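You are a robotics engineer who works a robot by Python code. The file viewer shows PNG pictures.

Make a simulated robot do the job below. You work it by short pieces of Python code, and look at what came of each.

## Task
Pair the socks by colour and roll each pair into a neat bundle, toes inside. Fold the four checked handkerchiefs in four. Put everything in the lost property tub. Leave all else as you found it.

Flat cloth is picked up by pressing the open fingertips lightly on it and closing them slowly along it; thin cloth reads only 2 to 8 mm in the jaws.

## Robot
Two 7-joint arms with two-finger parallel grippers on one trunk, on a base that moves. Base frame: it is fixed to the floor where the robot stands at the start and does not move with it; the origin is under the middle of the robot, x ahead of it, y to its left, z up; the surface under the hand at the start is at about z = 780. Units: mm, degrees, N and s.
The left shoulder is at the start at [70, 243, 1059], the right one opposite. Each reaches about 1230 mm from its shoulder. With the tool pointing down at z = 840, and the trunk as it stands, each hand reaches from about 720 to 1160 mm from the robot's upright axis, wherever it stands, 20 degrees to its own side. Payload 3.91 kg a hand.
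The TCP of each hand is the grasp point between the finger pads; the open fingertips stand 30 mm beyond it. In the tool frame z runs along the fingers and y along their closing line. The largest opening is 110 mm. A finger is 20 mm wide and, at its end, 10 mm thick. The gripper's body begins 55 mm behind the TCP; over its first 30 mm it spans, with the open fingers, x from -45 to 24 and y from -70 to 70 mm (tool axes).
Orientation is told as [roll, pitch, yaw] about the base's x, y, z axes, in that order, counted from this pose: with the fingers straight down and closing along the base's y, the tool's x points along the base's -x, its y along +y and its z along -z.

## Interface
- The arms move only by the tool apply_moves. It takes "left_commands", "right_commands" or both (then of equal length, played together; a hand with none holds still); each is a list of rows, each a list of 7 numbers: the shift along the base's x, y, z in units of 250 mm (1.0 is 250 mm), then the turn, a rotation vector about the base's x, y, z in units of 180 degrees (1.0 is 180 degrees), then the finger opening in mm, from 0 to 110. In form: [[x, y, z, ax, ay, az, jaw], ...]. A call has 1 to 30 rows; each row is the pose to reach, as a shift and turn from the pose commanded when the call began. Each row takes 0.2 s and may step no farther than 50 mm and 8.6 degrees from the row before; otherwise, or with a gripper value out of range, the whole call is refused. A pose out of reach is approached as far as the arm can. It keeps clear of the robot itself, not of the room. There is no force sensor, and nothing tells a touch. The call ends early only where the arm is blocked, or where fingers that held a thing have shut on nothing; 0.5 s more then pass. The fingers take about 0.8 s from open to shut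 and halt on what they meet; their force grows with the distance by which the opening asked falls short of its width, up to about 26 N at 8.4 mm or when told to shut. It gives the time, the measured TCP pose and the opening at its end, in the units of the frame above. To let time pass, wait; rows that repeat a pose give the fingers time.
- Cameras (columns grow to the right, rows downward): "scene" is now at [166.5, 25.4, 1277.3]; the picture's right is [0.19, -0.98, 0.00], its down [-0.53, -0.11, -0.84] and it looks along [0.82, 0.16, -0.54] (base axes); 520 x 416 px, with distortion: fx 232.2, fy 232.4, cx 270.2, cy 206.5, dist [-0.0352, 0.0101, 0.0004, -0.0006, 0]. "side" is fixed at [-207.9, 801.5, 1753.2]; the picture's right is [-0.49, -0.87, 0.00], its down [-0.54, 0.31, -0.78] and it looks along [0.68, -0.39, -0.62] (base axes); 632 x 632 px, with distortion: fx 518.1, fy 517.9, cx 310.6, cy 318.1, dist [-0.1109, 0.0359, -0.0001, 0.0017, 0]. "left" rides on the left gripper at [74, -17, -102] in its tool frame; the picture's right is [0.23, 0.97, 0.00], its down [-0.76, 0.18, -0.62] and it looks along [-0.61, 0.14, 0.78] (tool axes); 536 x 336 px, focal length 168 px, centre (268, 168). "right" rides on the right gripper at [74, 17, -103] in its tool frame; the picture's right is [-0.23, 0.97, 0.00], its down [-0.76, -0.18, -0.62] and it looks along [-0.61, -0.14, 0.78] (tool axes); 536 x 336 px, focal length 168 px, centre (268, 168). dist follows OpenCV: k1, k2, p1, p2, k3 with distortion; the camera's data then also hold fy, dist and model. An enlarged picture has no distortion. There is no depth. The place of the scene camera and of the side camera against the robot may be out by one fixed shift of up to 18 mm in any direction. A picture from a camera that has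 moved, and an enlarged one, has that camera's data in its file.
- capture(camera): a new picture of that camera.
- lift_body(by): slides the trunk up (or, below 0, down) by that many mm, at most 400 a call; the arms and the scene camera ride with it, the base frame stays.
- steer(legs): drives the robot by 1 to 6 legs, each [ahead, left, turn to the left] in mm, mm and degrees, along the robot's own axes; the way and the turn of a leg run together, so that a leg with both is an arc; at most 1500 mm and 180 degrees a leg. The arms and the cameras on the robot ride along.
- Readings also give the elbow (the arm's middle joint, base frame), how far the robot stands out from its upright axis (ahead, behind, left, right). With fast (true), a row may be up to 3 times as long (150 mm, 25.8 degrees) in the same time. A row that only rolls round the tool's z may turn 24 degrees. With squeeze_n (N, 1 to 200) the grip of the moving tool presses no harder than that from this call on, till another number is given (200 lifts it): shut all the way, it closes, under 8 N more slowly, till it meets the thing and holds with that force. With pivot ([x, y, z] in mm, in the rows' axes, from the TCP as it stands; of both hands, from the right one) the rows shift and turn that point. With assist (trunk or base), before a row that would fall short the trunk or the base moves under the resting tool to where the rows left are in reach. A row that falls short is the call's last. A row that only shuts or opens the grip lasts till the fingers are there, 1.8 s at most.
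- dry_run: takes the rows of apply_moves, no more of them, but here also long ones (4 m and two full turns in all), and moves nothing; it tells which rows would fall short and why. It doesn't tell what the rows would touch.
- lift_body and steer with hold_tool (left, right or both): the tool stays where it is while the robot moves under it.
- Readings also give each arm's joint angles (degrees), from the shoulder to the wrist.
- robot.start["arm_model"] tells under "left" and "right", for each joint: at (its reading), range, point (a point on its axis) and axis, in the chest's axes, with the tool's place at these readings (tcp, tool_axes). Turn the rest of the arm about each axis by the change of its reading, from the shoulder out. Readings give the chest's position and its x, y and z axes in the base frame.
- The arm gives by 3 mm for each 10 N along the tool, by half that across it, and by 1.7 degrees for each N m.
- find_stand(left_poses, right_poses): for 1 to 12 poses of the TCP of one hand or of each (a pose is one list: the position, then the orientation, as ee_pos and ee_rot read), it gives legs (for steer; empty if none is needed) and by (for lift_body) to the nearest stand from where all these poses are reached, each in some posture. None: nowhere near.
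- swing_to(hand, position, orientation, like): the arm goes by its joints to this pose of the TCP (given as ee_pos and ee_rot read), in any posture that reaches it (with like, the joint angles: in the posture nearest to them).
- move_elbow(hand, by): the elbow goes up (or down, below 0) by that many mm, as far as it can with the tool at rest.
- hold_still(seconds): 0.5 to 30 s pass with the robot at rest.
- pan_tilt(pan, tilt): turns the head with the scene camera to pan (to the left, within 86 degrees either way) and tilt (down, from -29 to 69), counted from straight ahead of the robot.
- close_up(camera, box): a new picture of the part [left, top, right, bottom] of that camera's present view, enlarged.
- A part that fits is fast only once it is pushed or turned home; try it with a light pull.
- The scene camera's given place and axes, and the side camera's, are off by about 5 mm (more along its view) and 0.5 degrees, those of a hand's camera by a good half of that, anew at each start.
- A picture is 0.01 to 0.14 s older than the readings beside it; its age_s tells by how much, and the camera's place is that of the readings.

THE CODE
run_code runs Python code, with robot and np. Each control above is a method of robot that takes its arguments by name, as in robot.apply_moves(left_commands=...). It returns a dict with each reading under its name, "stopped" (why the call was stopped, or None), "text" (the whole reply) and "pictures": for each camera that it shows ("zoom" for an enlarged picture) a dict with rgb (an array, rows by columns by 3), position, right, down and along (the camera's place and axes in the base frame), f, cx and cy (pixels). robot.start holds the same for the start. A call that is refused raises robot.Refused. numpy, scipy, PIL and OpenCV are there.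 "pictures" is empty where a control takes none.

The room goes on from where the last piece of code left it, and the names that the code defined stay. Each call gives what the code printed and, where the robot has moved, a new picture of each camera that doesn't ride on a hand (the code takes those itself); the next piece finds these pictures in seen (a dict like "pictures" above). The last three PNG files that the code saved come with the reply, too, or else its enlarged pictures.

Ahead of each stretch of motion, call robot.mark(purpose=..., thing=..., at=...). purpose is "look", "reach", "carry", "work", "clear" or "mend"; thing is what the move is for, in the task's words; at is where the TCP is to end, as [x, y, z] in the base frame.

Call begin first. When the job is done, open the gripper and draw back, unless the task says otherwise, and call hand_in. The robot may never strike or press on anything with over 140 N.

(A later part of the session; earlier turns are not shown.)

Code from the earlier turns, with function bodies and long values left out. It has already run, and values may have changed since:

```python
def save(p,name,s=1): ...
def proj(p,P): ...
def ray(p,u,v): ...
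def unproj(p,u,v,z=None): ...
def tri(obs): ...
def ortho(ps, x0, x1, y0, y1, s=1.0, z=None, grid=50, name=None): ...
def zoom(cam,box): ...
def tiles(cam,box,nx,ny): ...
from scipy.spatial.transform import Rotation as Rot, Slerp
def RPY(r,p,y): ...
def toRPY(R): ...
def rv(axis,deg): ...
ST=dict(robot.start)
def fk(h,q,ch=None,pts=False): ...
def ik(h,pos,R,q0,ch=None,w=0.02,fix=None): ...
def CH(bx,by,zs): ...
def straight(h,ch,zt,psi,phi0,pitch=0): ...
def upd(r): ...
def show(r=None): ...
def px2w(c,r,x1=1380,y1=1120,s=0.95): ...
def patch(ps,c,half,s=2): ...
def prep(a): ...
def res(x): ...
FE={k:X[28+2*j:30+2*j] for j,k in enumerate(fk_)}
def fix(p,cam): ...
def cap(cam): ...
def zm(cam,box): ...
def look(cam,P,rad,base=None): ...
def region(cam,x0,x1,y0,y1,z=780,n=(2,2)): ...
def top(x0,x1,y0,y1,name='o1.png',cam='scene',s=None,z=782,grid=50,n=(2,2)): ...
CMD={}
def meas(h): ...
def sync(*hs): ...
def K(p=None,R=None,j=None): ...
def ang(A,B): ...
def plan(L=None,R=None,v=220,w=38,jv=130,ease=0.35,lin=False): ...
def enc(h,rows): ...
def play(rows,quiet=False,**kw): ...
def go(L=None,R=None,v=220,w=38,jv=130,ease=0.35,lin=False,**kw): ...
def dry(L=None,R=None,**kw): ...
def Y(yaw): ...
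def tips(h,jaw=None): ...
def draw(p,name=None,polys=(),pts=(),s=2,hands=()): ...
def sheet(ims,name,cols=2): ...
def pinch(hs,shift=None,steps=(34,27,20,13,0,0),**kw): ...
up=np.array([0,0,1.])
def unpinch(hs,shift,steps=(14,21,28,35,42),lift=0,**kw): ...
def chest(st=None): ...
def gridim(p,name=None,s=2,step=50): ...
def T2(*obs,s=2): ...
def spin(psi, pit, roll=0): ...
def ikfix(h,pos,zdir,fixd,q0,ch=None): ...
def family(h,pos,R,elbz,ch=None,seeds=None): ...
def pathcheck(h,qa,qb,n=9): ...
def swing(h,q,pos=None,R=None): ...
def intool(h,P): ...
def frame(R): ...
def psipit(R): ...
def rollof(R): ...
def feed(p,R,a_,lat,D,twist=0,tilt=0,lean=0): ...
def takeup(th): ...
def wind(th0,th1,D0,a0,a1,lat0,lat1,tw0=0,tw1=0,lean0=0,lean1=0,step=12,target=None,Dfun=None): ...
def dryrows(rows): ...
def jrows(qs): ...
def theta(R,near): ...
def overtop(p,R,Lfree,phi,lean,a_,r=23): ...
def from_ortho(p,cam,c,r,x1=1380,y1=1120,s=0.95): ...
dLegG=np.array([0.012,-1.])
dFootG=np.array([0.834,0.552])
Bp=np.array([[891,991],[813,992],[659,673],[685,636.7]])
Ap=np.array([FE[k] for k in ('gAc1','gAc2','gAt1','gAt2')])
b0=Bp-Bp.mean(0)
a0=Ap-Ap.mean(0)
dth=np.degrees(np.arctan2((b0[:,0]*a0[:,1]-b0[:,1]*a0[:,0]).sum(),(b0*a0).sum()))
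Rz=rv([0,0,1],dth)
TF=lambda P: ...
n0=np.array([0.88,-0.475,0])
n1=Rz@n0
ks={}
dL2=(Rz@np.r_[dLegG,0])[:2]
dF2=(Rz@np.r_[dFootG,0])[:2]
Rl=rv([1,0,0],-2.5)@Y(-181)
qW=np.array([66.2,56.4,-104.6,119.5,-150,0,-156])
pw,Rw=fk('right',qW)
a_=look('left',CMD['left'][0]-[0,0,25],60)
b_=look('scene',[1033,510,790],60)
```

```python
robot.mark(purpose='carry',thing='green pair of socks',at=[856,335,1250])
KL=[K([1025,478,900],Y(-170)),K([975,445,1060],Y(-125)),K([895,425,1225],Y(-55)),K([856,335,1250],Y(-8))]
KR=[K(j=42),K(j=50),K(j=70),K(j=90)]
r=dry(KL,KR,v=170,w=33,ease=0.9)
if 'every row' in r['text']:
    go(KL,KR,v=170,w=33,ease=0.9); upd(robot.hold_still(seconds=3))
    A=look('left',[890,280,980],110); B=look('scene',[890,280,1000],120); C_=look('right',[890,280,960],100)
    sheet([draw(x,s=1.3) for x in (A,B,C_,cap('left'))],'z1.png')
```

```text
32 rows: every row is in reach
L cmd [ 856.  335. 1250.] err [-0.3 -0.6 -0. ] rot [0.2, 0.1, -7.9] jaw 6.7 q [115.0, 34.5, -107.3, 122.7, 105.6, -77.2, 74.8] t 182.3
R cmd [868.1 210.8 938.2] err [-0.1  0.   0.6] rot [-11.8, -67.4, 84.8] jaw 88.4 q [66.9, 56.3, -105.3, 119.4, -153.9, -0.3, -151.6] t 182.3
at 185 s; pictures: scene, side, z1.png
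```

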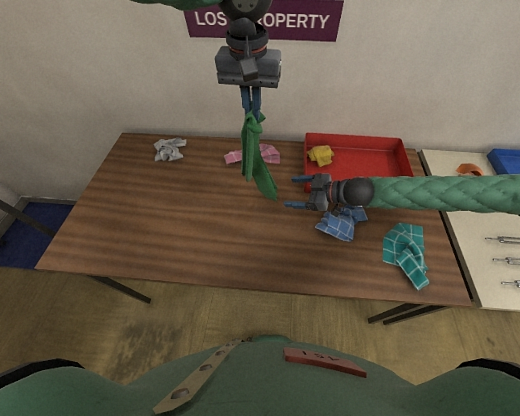

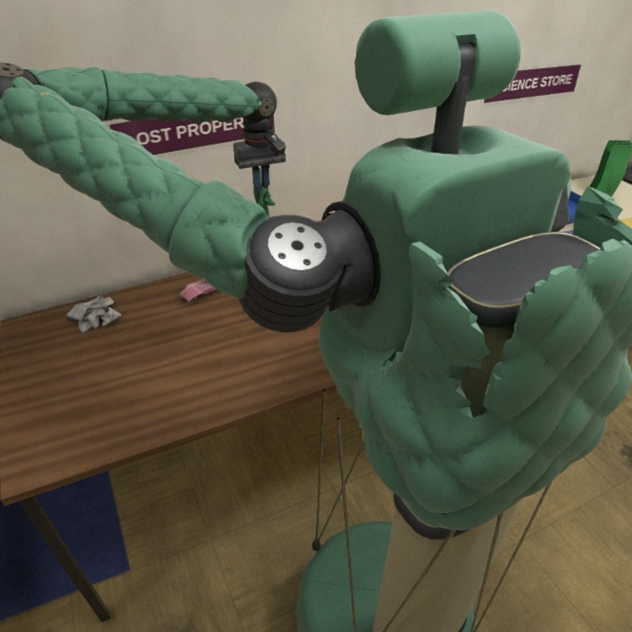

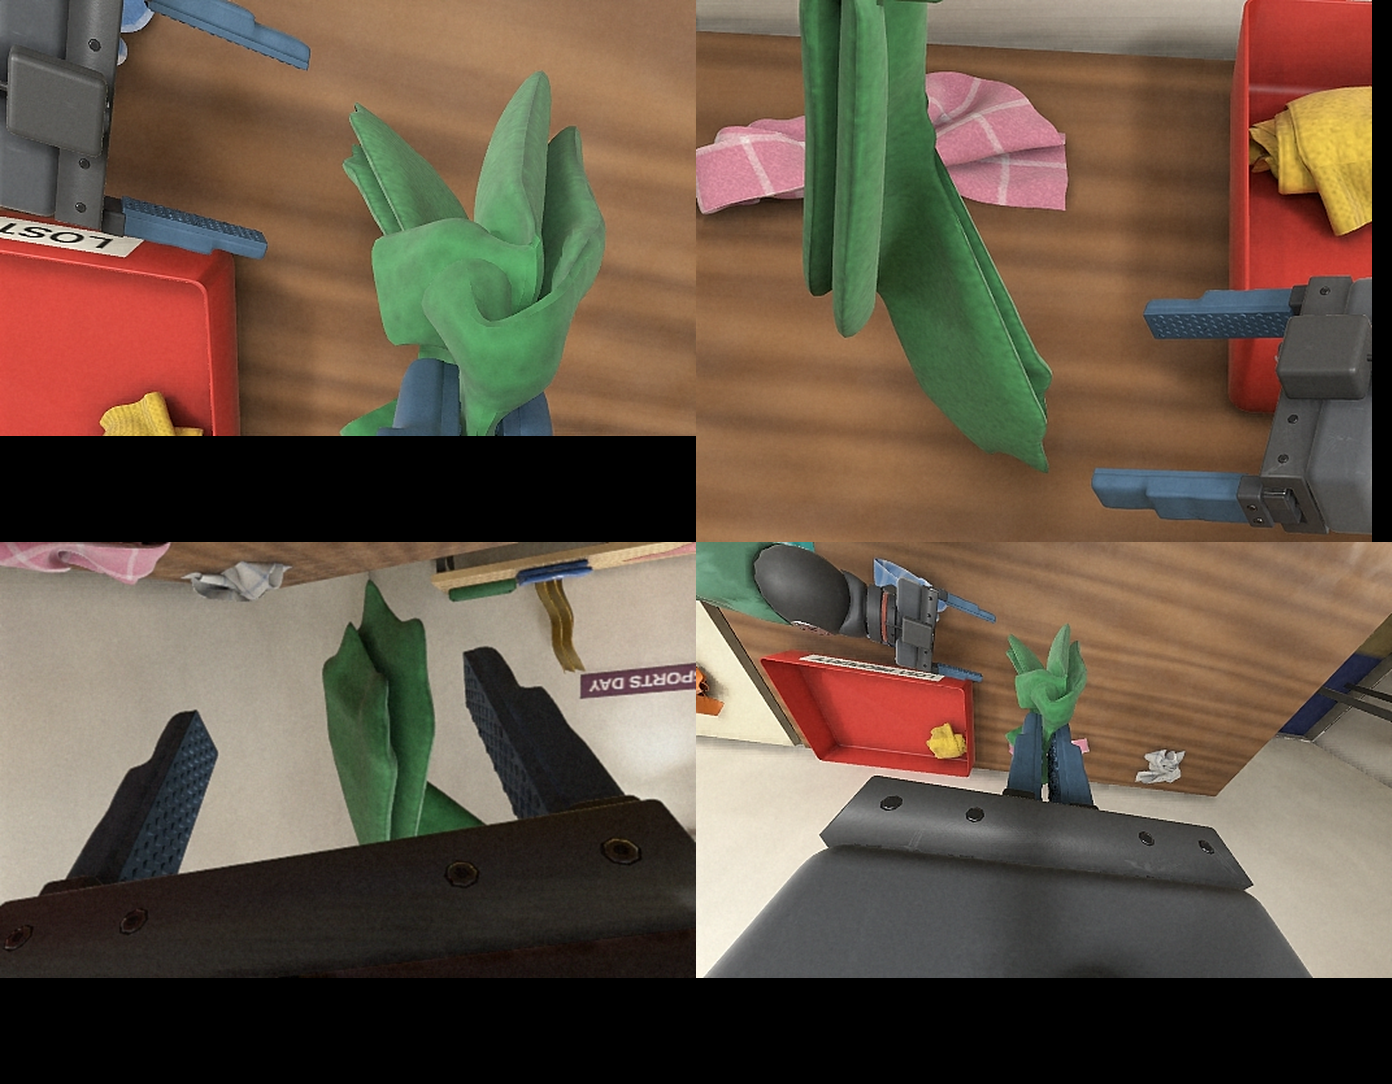

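```python
for nm,obs in [('lower inner tip',((B,1047-696,471),(C_,371,581-542),(A,357,104))),('lower inner shoulder',((B,1046-696,410),(C_,422,622-542))),
               ('upper inner shoulder',((B,1051-696,378),(C_,386,680-542))),('upper inner tip',((C_,351,622-542),(A,353,146))),
               ('lower outer tip',((B,980-696,447),(C_,360,628-542)))]:
    Xp,e=T2(*obs,s=1.3); print(nm,Xp,e,'tool',intool('right',Xp))
gridim(look('right',[890,280,940],50),'z1.png'); gridim(look('scene',[885,285,960],50),'z2.png')
```

```text
lower inner tip [861.1 272.  886.7] [2.4 7.6 8.6] tool [24.8 27.7 71.5]
lower inner shoulder [863.7 277.2 912.8] [14.2 14.2] tool [-1.3 24.7 67. ]
upper inner shoulder [875.9 275.6 930.5] [9.3 9.3] tool [-17.5  11.1  62.4]
upper inner tip [875.  270.4 899.8] [3.2 3.2] tool [12.9 12.9 69.1]
lower outer tip [879.1 305.3 897.9] [8.3 8.3] tool [  1.1  18.9 101.8]
at 185 s; pictures: z1.png, z2.png
```

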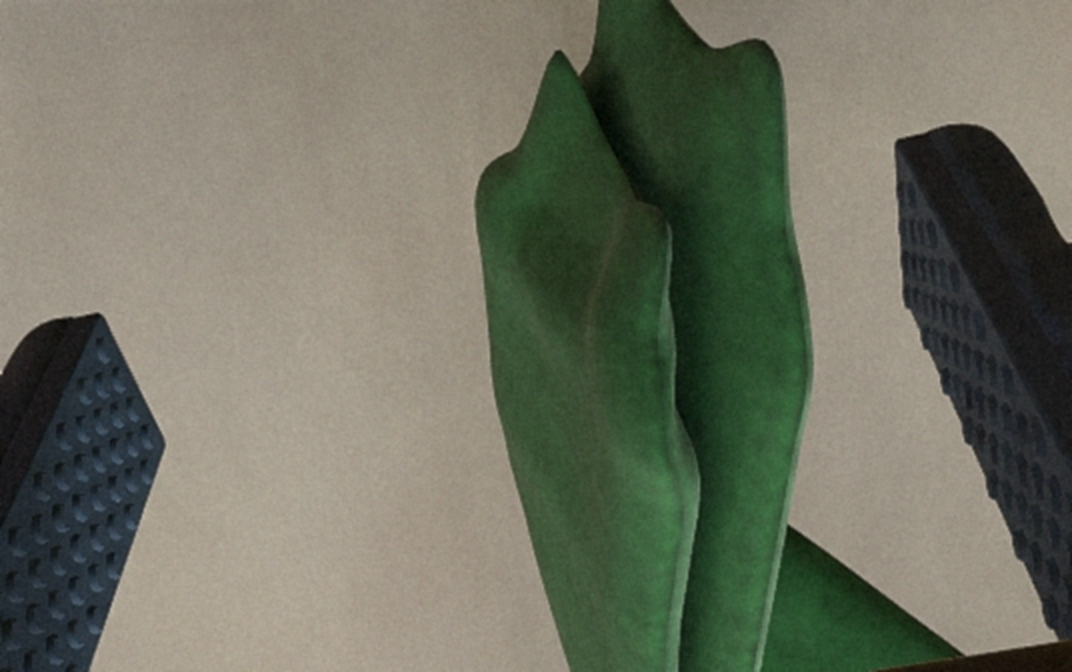

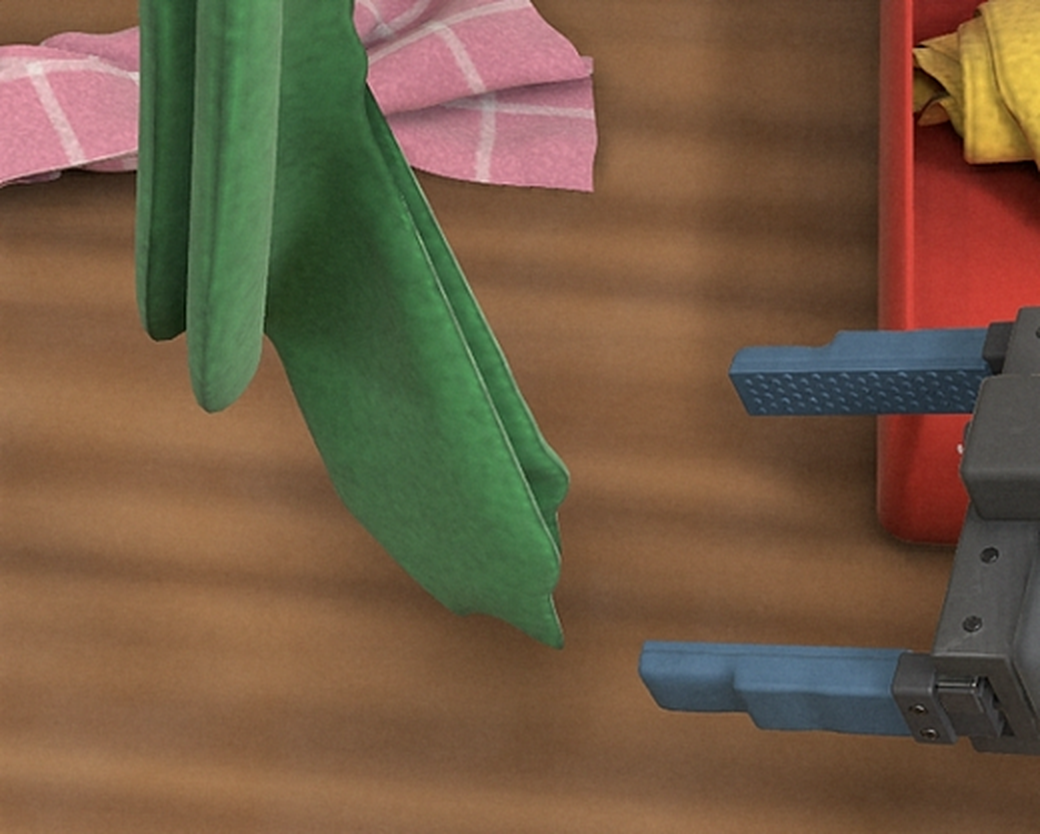

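```python
C2=look('right',[890,280,940],50); B2=look('scene',[885,285,960],50)
for nm,obs in [('lower inner tip',((B2,562,648),(C2,768,42))),('lower inner shoulder',((B2,559,572),(C2,812,360))),
               ('upper inner shoulder',((B2,569,485),(C2,698,480))),('lower edge',((B2,430,262),))][:3]:
    Xp,e=T2(*obs); print(nm,Xp,e,'tool',intool('right',Xp))
Xp,e=tri([(B,980/1.3-696/1.3,447/1.3),(C_,371/1.3,39/1.3)]); print('lower outer tip',Xp,e,intool('right',Xp))
Xp,e=tri([(B2,335/2,490/2),(C_,356/1.3,(640-542)/1.3)]); print('lower outer shoulder?',Xp,e,intool('right',Xp))
```

```text
lower inner tip [851.3 273.9 903.1] [0.5 0.5] tool [ 9.3 36.3 64.3]
lower inner shoulder [848.5 275.5 944.2] [1.3 1.3] tool [-29.1  36.2  49.3]
upper inner shoulder [865.3 273.  959.9] [1.3 1.3] tool [-43.3  18.2  46. ]
lower outer tip [879.5 307.6 883. ] [0.18477070549848604, 0.1847707054985988] [ 13.9  20.3 109.5]
lower outer shoulder? [900.9 339.1 907.9] [0.5390671643294563, 0.5390671643292688] [-21.8   6.5 134. ]
at 185 s; pictures: 356_zoom.png, 358_zoom.png
```

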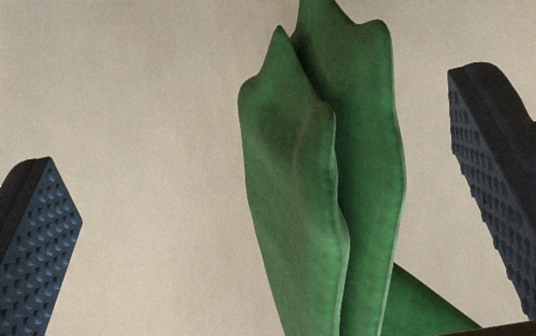

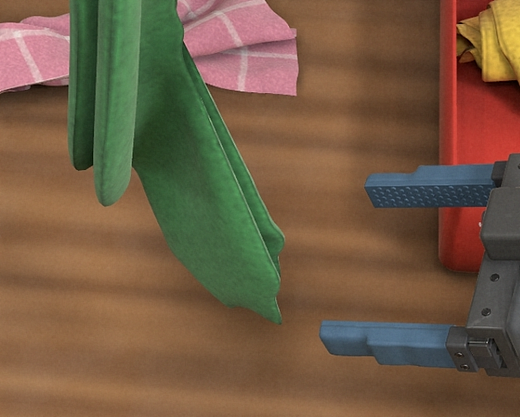

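```python
p,R=meas('right'); Pm=np.array([857,274,952.]); g,Rl,_=CMD['left']
tgt=Pm+rv([0,0,1],16)@(g-Pm)+R@np.array([34,-24,-74.]); print(tgt)
robot.mark(purpose='carry',thing='green pair of socks',at=list(map(float,tgt)))
go([K(tgt,rv([0,0,1],16)@Rl)],v=55,w=12,ease=1.0); upd(robot.hold_still(seconds=1))
A=look('left',p,70); B=look('scene',p+up*10,70); C_=zm('right',[130,40,370,200])
sheet([draw(x,s=1.3) for x in (A,B,C_)],'z1.png')
```

```text
[ 839.9  247.5 1248.3]
L cmd [ 839.9  247.5 1248.3] err [-0.6 -0.9 -0.3] rot [0.0, 0.0, 7.9] jaw 6.7 q [115.7, 24.6, -107.0, 119.9, 107.4, -73.8, 96.7] t 188.5
at 190 s; pictures: scene, side, z1.png
```

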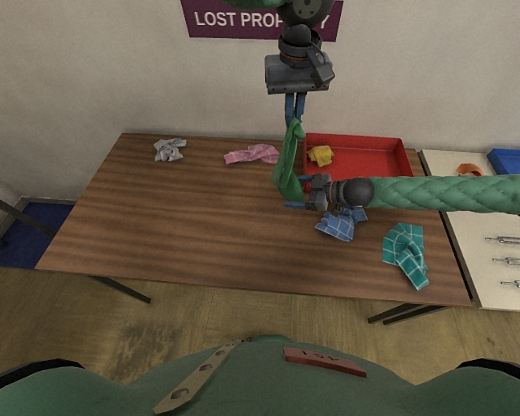

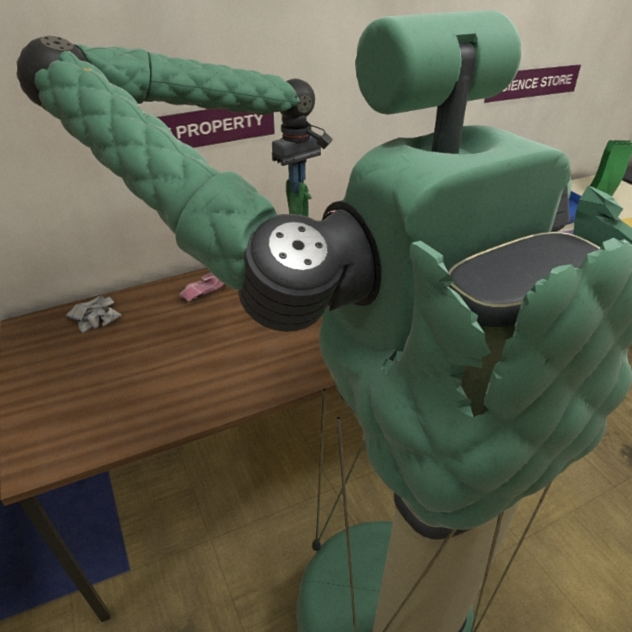

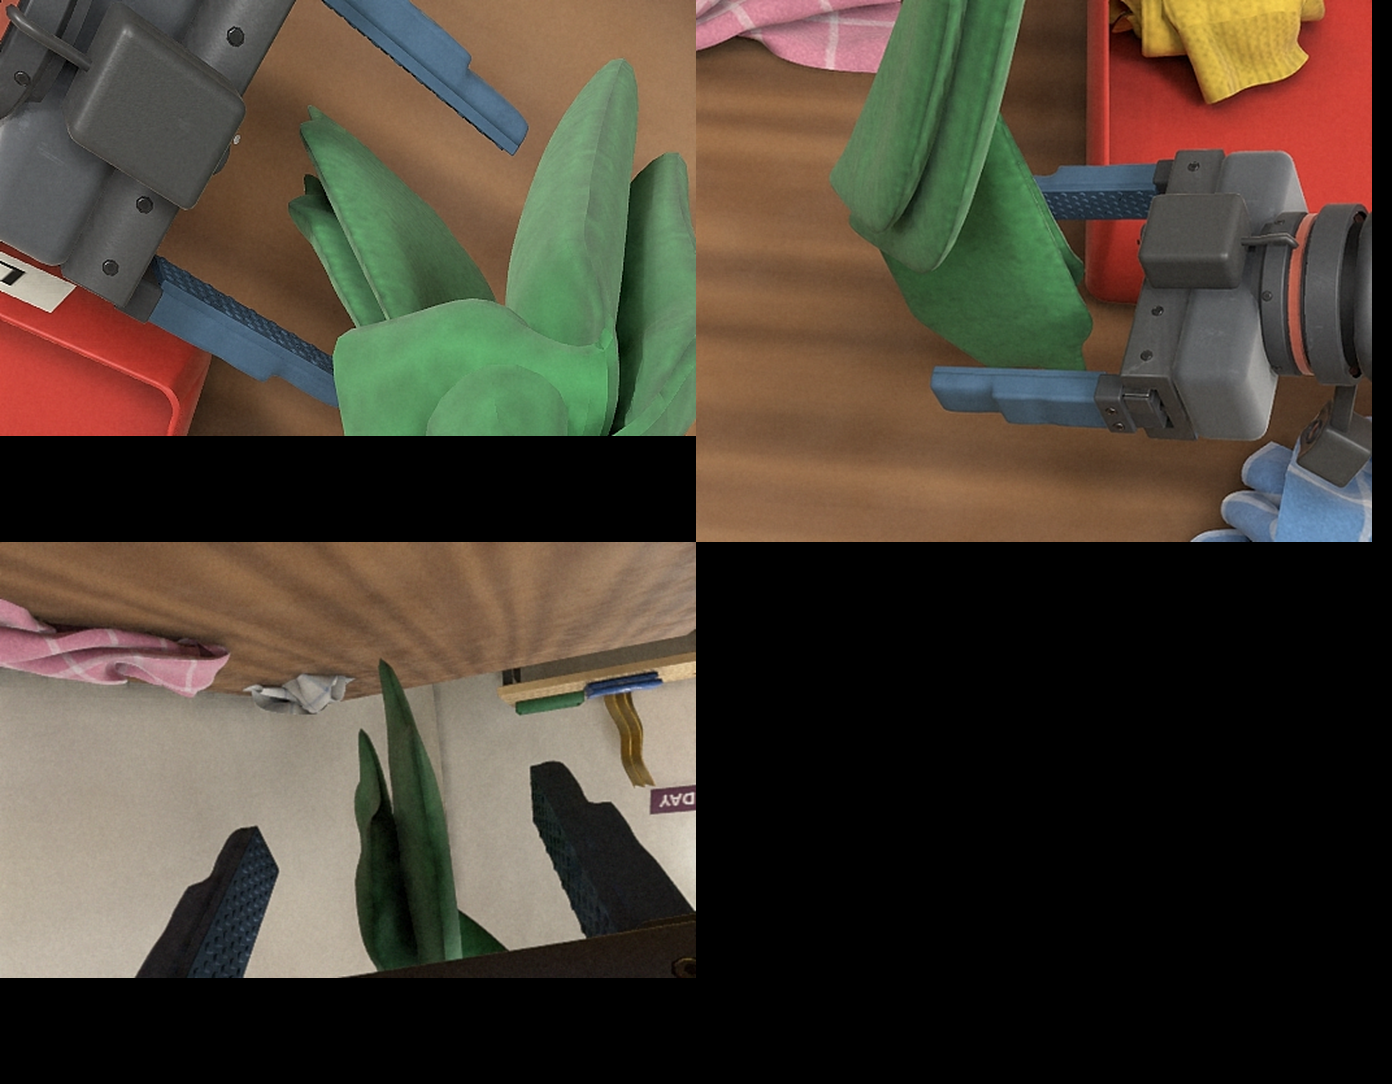

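```python
robot.mark(purpose='reach',thing='toes of the green pair',at=list(map(float,p)))
pinch(('right',),None,steps=(70,52,36,24,14,0,0))
p,R,_=CMD['right']
for tot in (600,480,330):
    n=int(tot/20); print(tot); 
    if dryrows({'right':[[p,R@rv([0,0,1],20*(i+1)),0.] for i in range(n)]}): break
A=look('left',p,70); B=look('scene',p+up*10,70); C_=zm('right',[130,40,370,200])
sheet([draw(x,s=1.3) for x in (A,B,C_)],'z1.png')
```

```text
R cmd [868.1 210.8 938.2] err [-0.2  0.1 -0.1] rot [-12.6, -67.2, 85.5] jaw 4.1 q [66.8, 56.2, -105.2, 119.5, -154.1, 0.0, -151.8] t 196.4
600
right hand would fall short: row 10, 11, 12, 13, 14, 15, 16, 17, 28, 29, 30 (row 10: joint 5, 7 at its end (1 is at the shoulder); short by 2.0 mm and 128.0 degrees; another posture of the arm reaches the last pose; with assist the robot looks for a place from which the rows are in reach)
480
right hand would fall short: row 10, 11, 12, 13, 14, 15, 16, 17 (row 10: joint 5, 7 at its end (1 is at the shoulder); short by 2.0 mm and 128.0 degrees; another posture of the arm reaches the last pose; with assist the robot looks for a place from which the rows are in reach)
330
right hand would fall short: row 10, 11, 12, 13, 14, 15, 16 (row 10: joint 5, 7 at its end (1 is at the shoulder); short by 2.0 mm and 128.0 degrees; another posture of the arm reaches the last pose; with assist the robot looks for a place from which the rows are in reach)
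at 196 s; pictures: scene, side, z1.png
```

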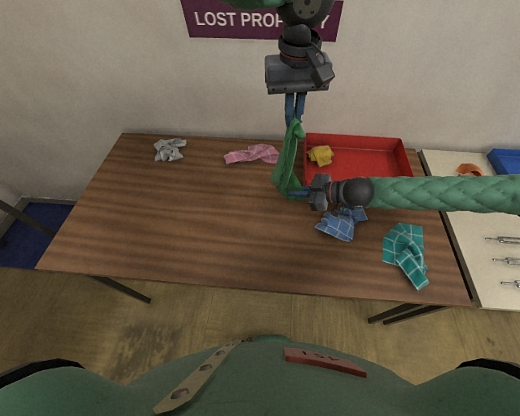

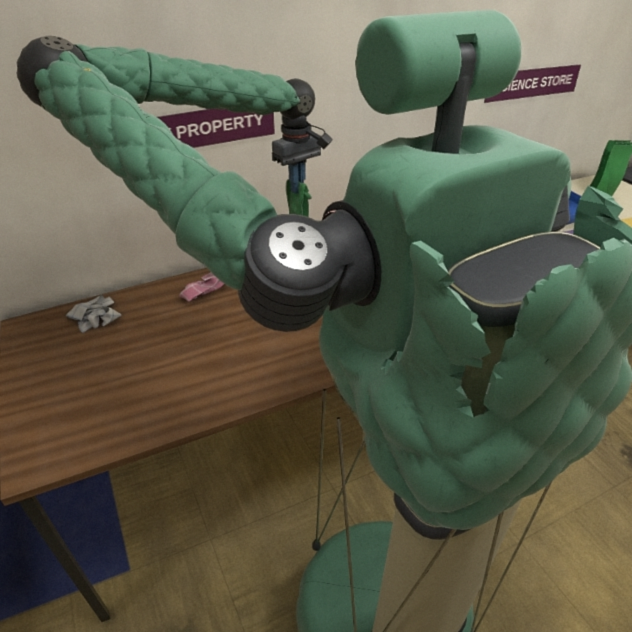

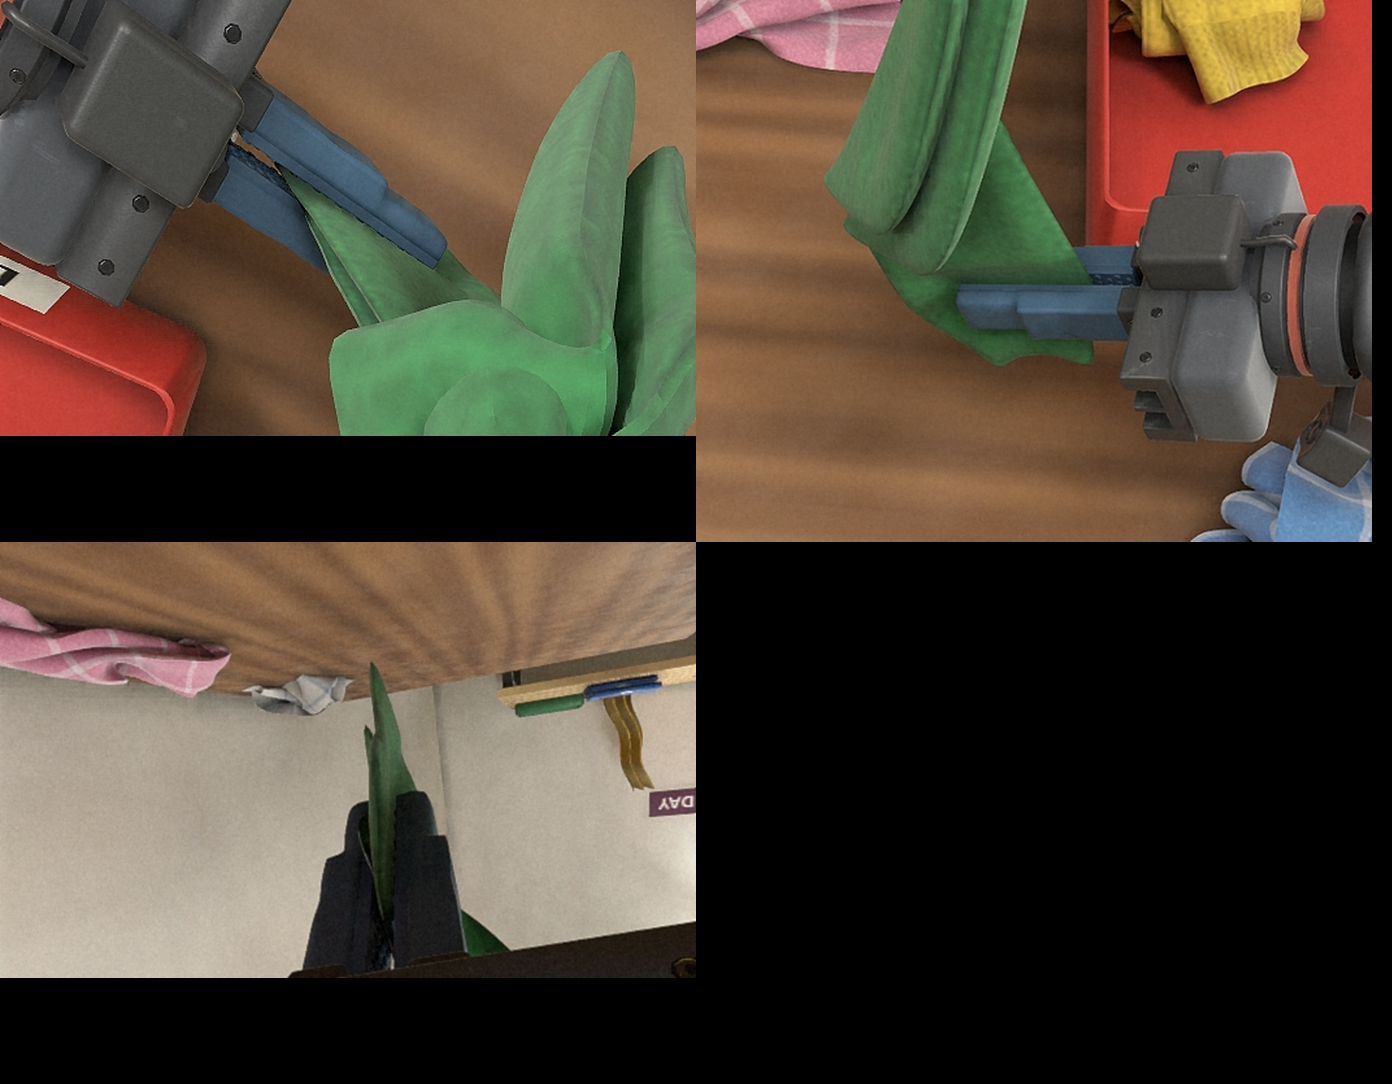

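```python
def enc(h,rows):
    p0,R0,_=CMD[h]; out=[]; prev=np.zeros(3)
    for r in rows:
        w=Rot.from_matrix(r[1]@R0.T).as_rotvec(); n=np.linalg.norm(w)
        if n>1e-3: w=min([w*(n+2*np.pi*k)/n for k in (-2,-1,0,1)],key=lambda x:np.linalg.norm(x-prev))
        prev=w; out.append([*map(float,(r[0]-p0)/250),*map(float,w/np.pi),float(np.clip(r[2],0,110))])
    return out
for tot in (600,480,330):
    n=int(tot/21); print(tot); 
    if dryrows({'right':[[p,R@rv([0,0,1],21*(i+1)),0.] for i in range(n)]}): break
```

```text
600
Traceback (most recent call last):
  File "code67", line 11, in <module>
    if dryrows({'right':[[p,R@rv([0,0,1],21*(i+1)),0.] for i in range(n)]}): break
       ~~~~~~~^^^^^^^^^^^^^^^^^^^^^^^^^^^^^^^^^^^^^^^^^^^^^^^^^^^^^^^^^^^^^
  File "code37", line 12, in dryrows
    r=robot.dry_run(**{h+'_commands':enc(h,rows[h][:30]) for h in rows}); print(r['text'][:600]); return 'every row' in r['text']
Refused: 2.2581275069665008 is not a number from -2.22222 to 2.22222
at 196 s; pictures: none, as the robot has not moved
```

```python
FL=rv([0,0,1],180)
def feedr(*a,**k): x=feed(*a,**k); x[1]=x[1]@FL; return x
pS,RS,_=CMD['right']; th0=rollof(RS)
def RT(th): return RS@rv([0,0,1],th-th0)
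KL=[];KR=[]
for th,a_,lat,D,tw,ti in [(0,-65,20,292,80,-16),(25,-35,0,288,45,-9),(100,-8,-8,277,18,-3)]:
    KR.append(K(pS,RT(th))); KL.append(feedr(pS,RS,a_,lat,D,tw,ti))
r=dry(KL,KR,v=100,w=34)
if 'every row' in r['text']:
    robot.mark(purpose='work',thing='rolling the green pair',at=list(map(float,pS)))
    go(KL,KR,v=100,w=34)
    a,l,u=frame(RS); axs=[[pS+a*z-u*3,pS+a*z+u*3] for z in (-40,-20,0,20,40,60,80)]+[[pS-a*40,pS+a*80]]
    B=look('scene',pS+up*110+a*20,160); sheet([draw(x,s=1.3,polys=axs) for x in (look('left',pS,110),cap('right'),B)],'z1.png')
```

```text
24 rows: every row is in reach
L cmd [ 906.   300.7 1197.7] err [-0.1 -0.8  0.5] rot [0.0, -19.1, -90.0] jaw 6.7 q [101.7, 37.8, -100.8, 118.4, 100.1, -63.6, -12.5] t 202.1
R cmd [868.1 210.8 938.2] err [-0.3 -0.3  0.1] rot [67.6, 8.9, -21.5] jaw 4.1 q [72.0, 55.3, -111.6, 119.4, -96.6, -3.4, -102.9] t 202.1
at 203 s; pictures: scene, side, z1.png
```

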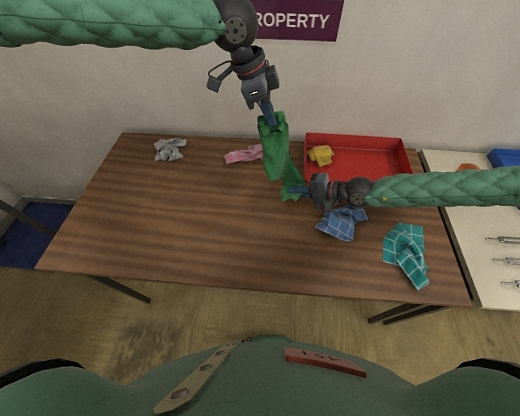

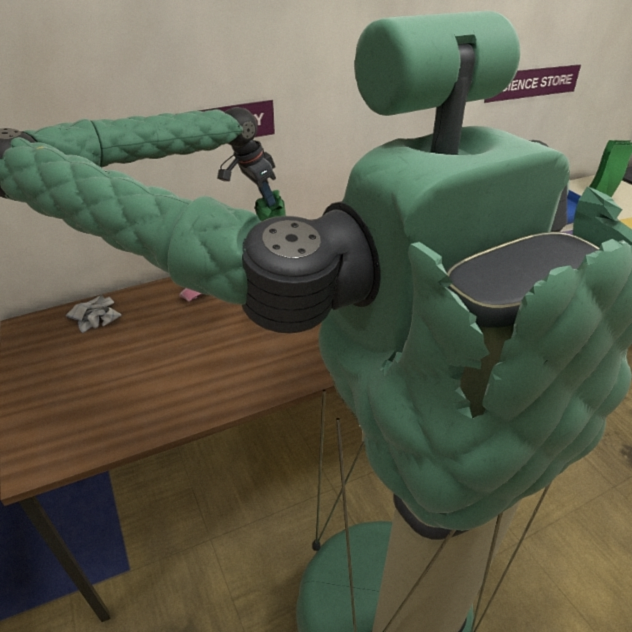

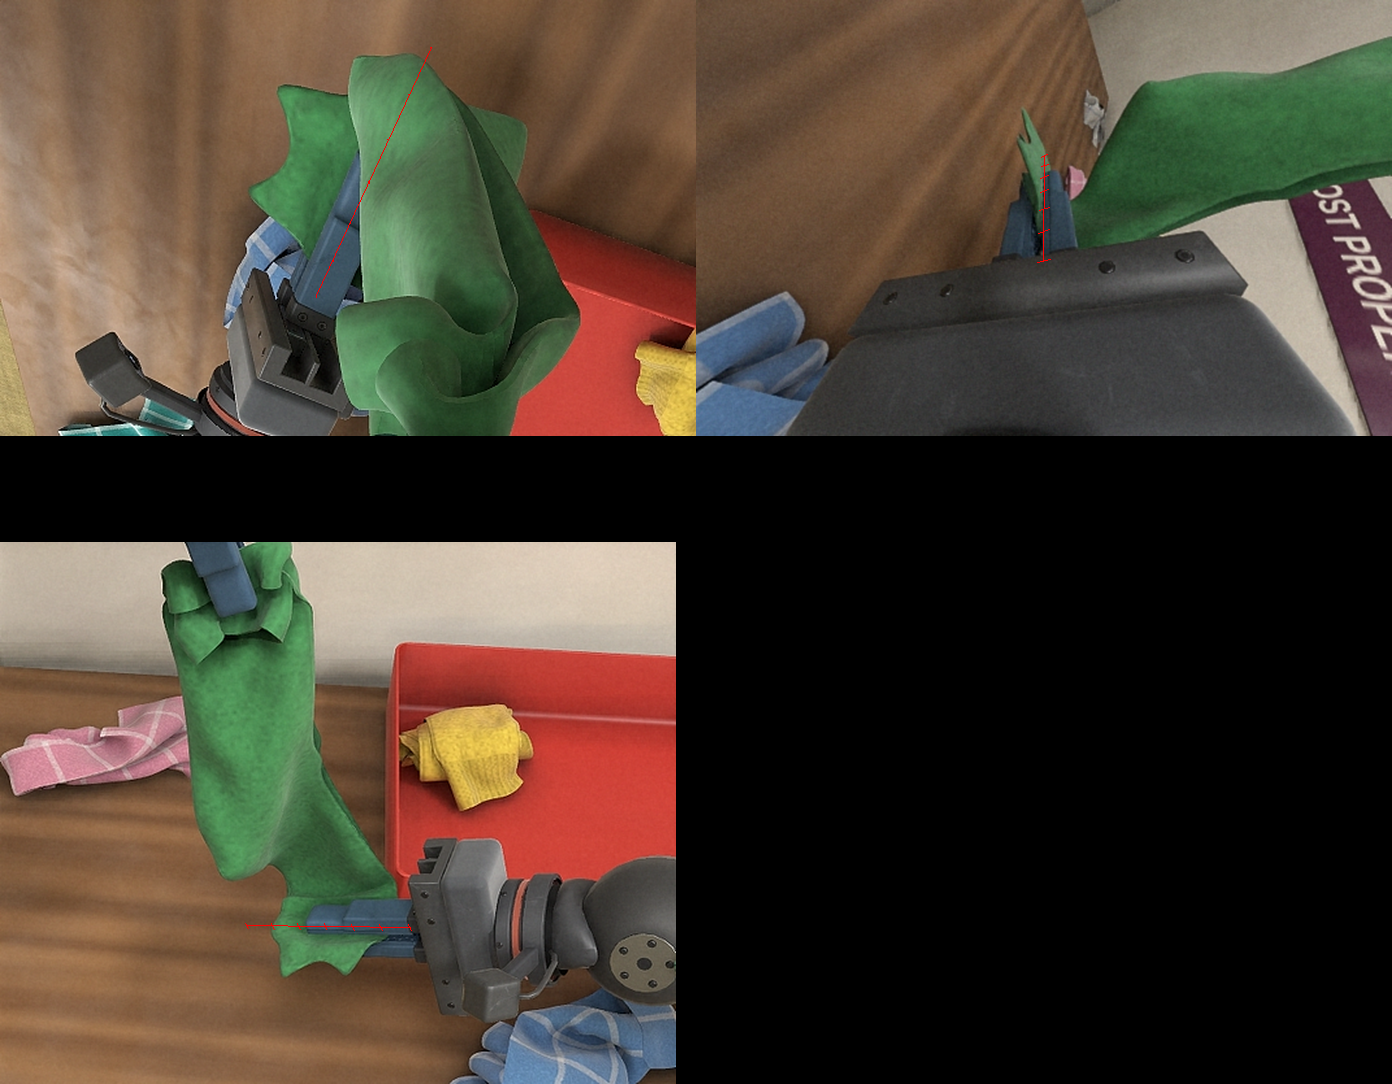

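```python
def windp(th0_,th1,D0a,D0b,a0,a1,lat0,lat1,tw0=0,tw1=0,step=12):
    n=int(np.ceil(abs(th1-th0_)/step))+1; wts=np.r_[0.5,np.ones(n-2),0.5]; ss=np.cumsum(wts)/wts.sum(); L_=[];R_=[]
    for s in ss:
        th=th0_+(th1-th0_)*s; R_.append([pS.copy(),RT(th),0.])
        k=feedr(pS,RS,a0+(a1-a0)*s,lat0+(lat1-lat0)*s,D0a+(D0b-D0a)*s-takeup(th),tw0+(tw1-tw0)*s,0); L_.append([k[0],k[1],0.])
    return {'left':L_,'right':R_}
def viewroll(h=60,rad=120):
    B=look('scene',pS+up*h+a*20,rad); sheet([draw(x,s=1.3,polys=axs) for x in (look('left',pS+a*20,90),zm('right',[150,20,430,200]),B)],'z1.png')
rows=windp(100,220,296,304,-8,2,-8,-16,18,6)
if dryrows(rows): play(rows); viewroll(90,140)
```

```text
every row is in reach
L cmd [ 912.5  294.9 1162.6] err [-1.   0.3  0.4] rot [0.2, -22.1, -102.1] jaw 6.7 q [96.6, 37.7, -99.6, 116.0, 101.8, -62.6, -27.9] t 206.1
R cmd [868.1 210.8 938.2] err [-0.3  0.6  0.8] rot [-57.6, 45.2, -173.6] jaw 4.1 q [83.5, 51.5, -126.1, 119.4, -89.1, -11.7, 14.1] t 206.1
at 207 s; pictures: scene, side, z1.png
```

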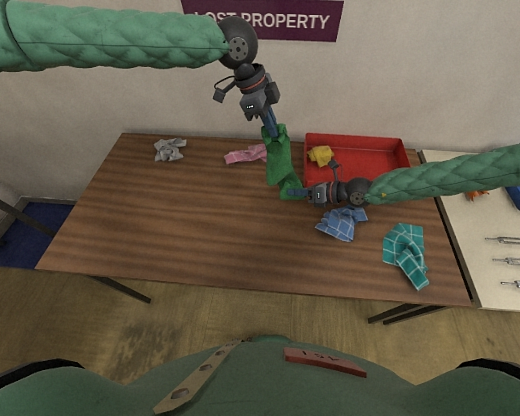

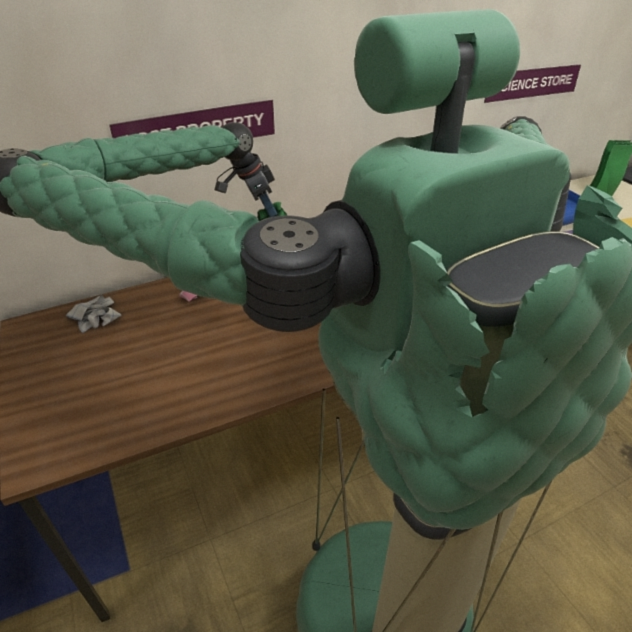

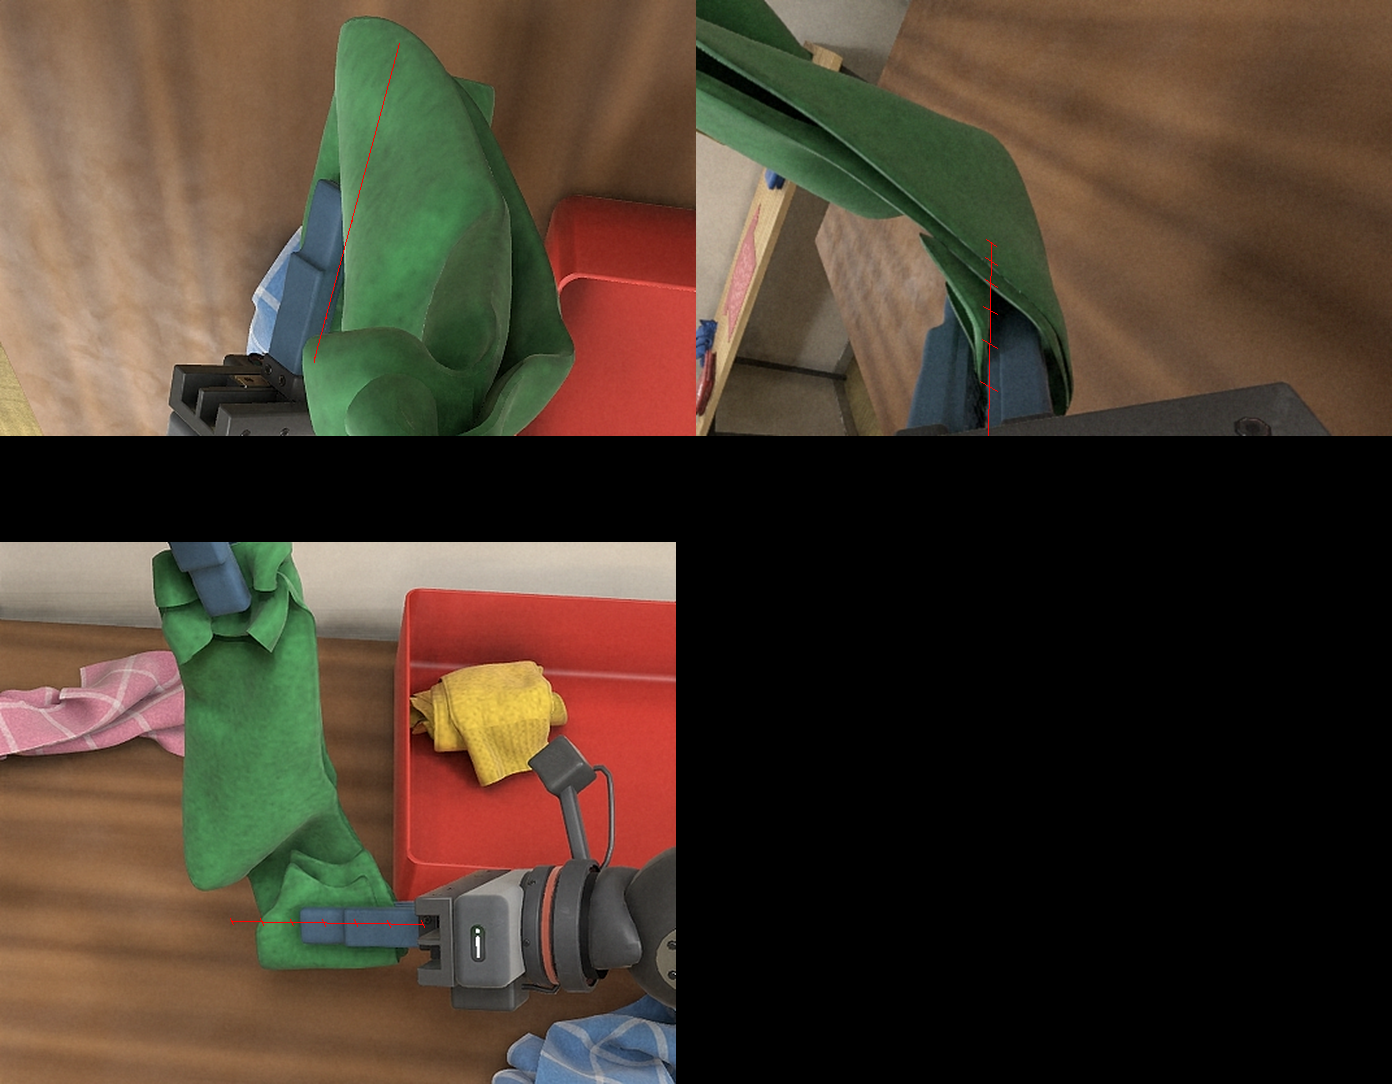

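```python
rows=windp(220,365,304,304,2,-2,-16,-20,6,0)
if dryrows(rows): play(rows); viewroll(60,115)
```

```text
every row is in reach
L cmd [ 909.1  271.7 1116.7] err [-1.   0.1  0.5] rot [0.0, -22.1, -107.9] jaw 6.7 q [93.6, 34.6, -101.0, 114.0, 100.5, -61.5, -33.2] t 209.7
R cmd [868.1 210.8 938.2] err [-0.1  0.2  0.7] rot [12.2, -67.5, 58.7] jaw 4.1 q [83.3, 51.6, -125.9, 119.6, -87.7, -11.9, 157.7] t 209.7
at 210 s; pictures: scene, side, z1.png
```

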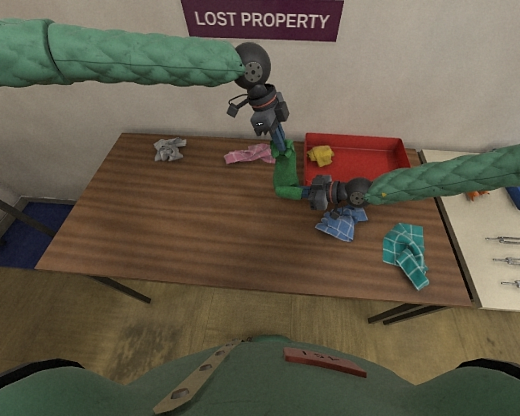

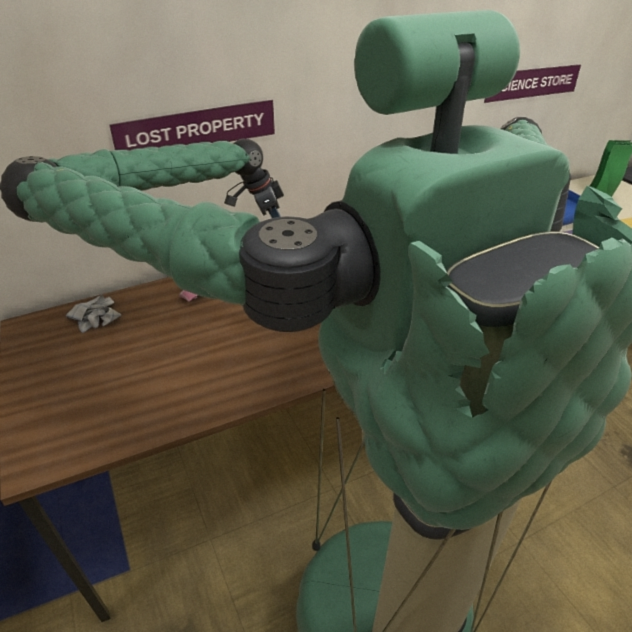

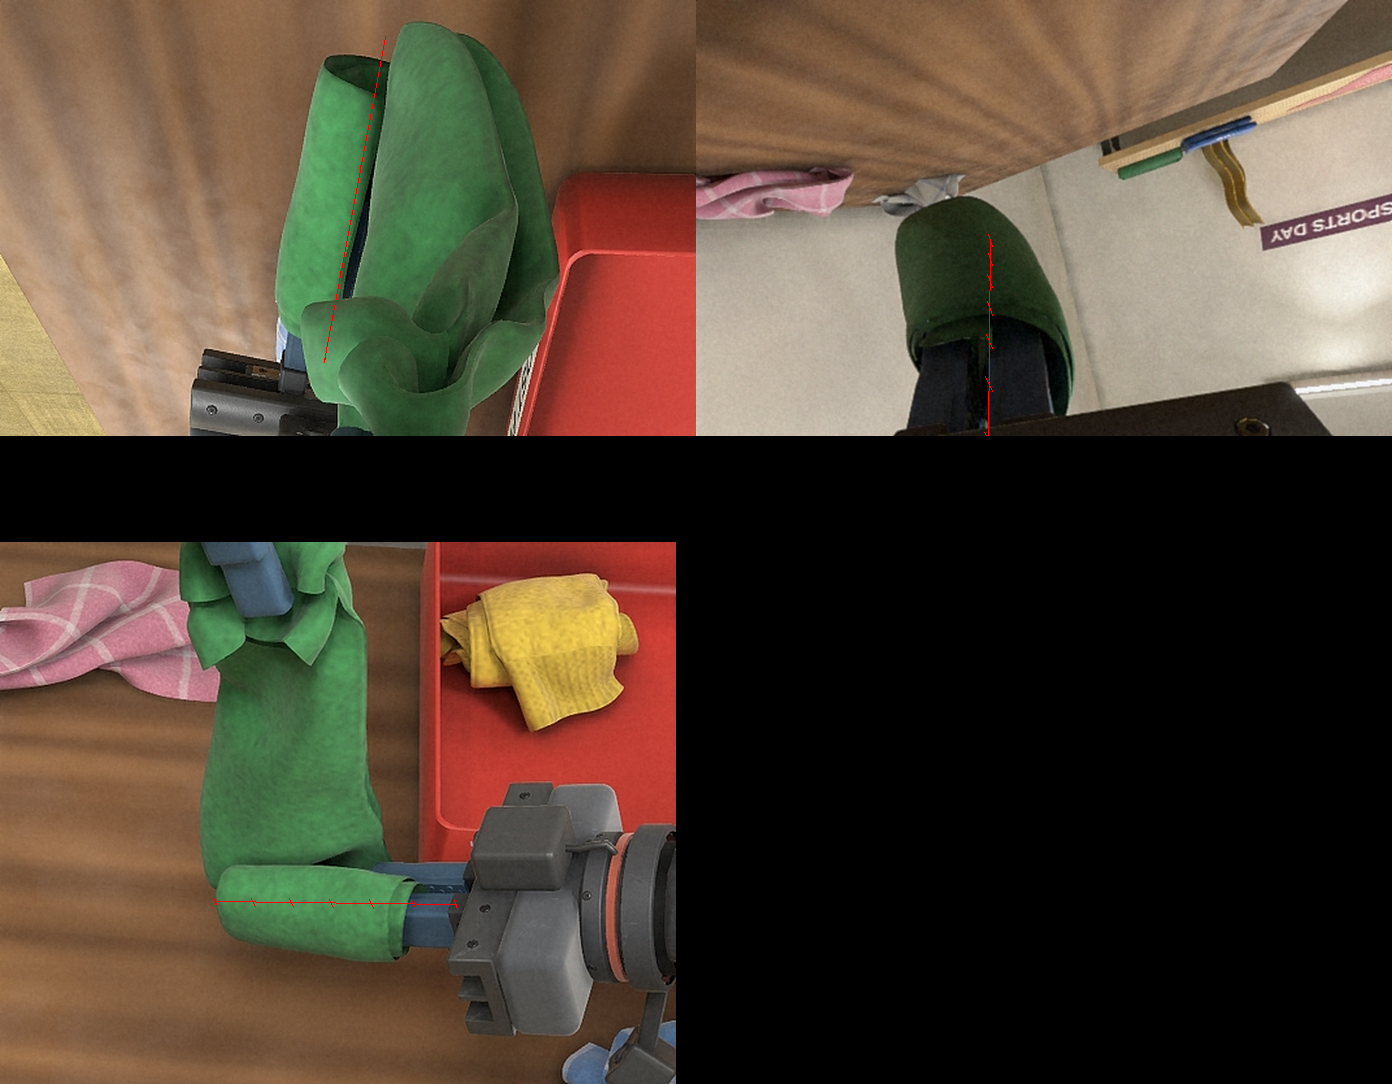

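```python
qr=np.array(ST['right_joint angles']); off=meas('right')[0]-fk('right',qr)[0]; dR=meas('right')[1]@fk('right',qr)[1].T
def thp(R,near): t=rollof(R); return t+360*np.round((near-t)/360)
opts={}
qs=[]
for s in (.5,1): q=qr.copy(); q[5]*=1-s; qs.append(q)
for i in range(1,22): q=qs[1].copy(); q[4]+=11.7*i; qs.append(q)
opts['straight']=jrows(qs)
opts['pure']=[[pS.copy(),RT(365+11.7*i),0.] for i in range(1,22)]
qs=[]
for i in range(1,31): q=qr.copy(); q[4]+=8.2*i; qs.append(q)
opts['cone']=jrows(qs)
for k,rr in opts.items():
    print(k,rr[len(rr)//2][0],psipit(rr[len(rr)//2][1]),rr[-1][0],psipit(rr[-1][1]),thp(rr[-1][1],610)); dryrows({'right':rr})
```

```text
straight [845.7 200.6 908.1] (np.float64(78.30683341942118), np.float64(32.409732204402026)) [845.7 200.6 908.1] (np.float64(78.30627067130479), np.float64(32.407262328858536)) 613.6569511389326
right hand would fall short: row 3 (row 3: joint 7 at its end (1 is at the shoulder); short by 0.0 mm and 4.0 degrees; another posture of the arm reaches the last pose; with assist the robot looks for a place from which the rows are in reach)
pure [868.1 210.8 938.2] (np.float64(71.84043936180835), np.float64(22.194433916078182)) [868.1 210.8 938.2] (np.float64(71.84043936180835), np.float64(22.194433916078182)) 610.7
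right hand would fall short: row 17 (row 17: joint 7 at its end (1 is at the shoulder); short by 1.0 mm and 5.0 degrees; another posture of the arm reaches the last pose; with assist the robot looks for a place from which the rows are in reach)
cone [853.2 175.2 878.9] (np.float64(73.11182729262202), np.float64(43.59174935334025)) [807.3 207.3 913.9] (np.float64(92.05030893708414), np.float64(30.36053648069844)) 621.1407692821488
every row is in reach
at 210 s; pictures: scene, side
```

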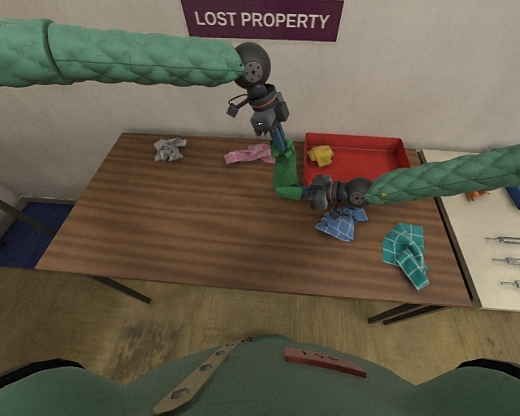

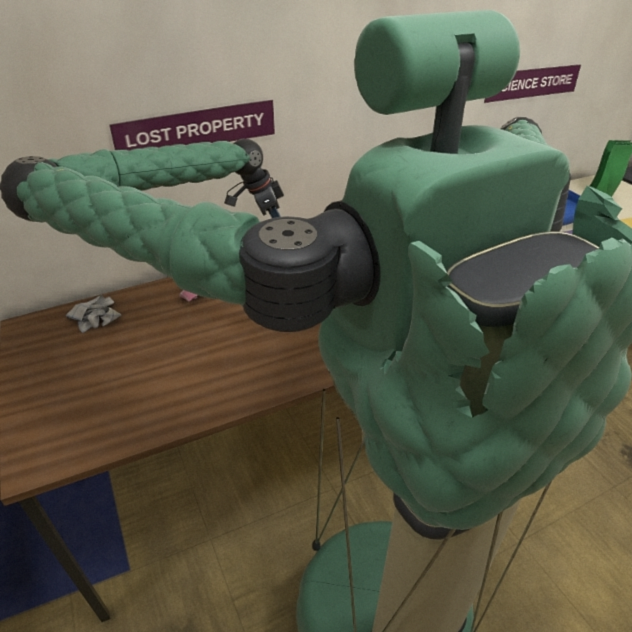

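```python
rows=windp(365,500,304,304,-2,-8,-20,-22,0,0,step=11.7)
if dryrows(rows): play(rows); viewroll(40,95)
```

```text
every row is in reach
L cmd [ 902.4  244.7 1064.5] err [-0.7 -0.3  0.2] rot [0.0, -22.0, -107.9] jaw 6.7 q [90.1, 31.3, -103.1, 112.4, 95.9, -58.3, -31.1] t 214.2
R cmd [868.1 210.8 938.2] err [-0.9  1.1  0.1] rot [57.9, 45.0, -42.1] jaw 4.1 q [66.1, 56.2, -104.7, 119.4, 25.5, 0.0, 173.1] t 214.2
at 215 s; pictures: scene, side, z1.png
```

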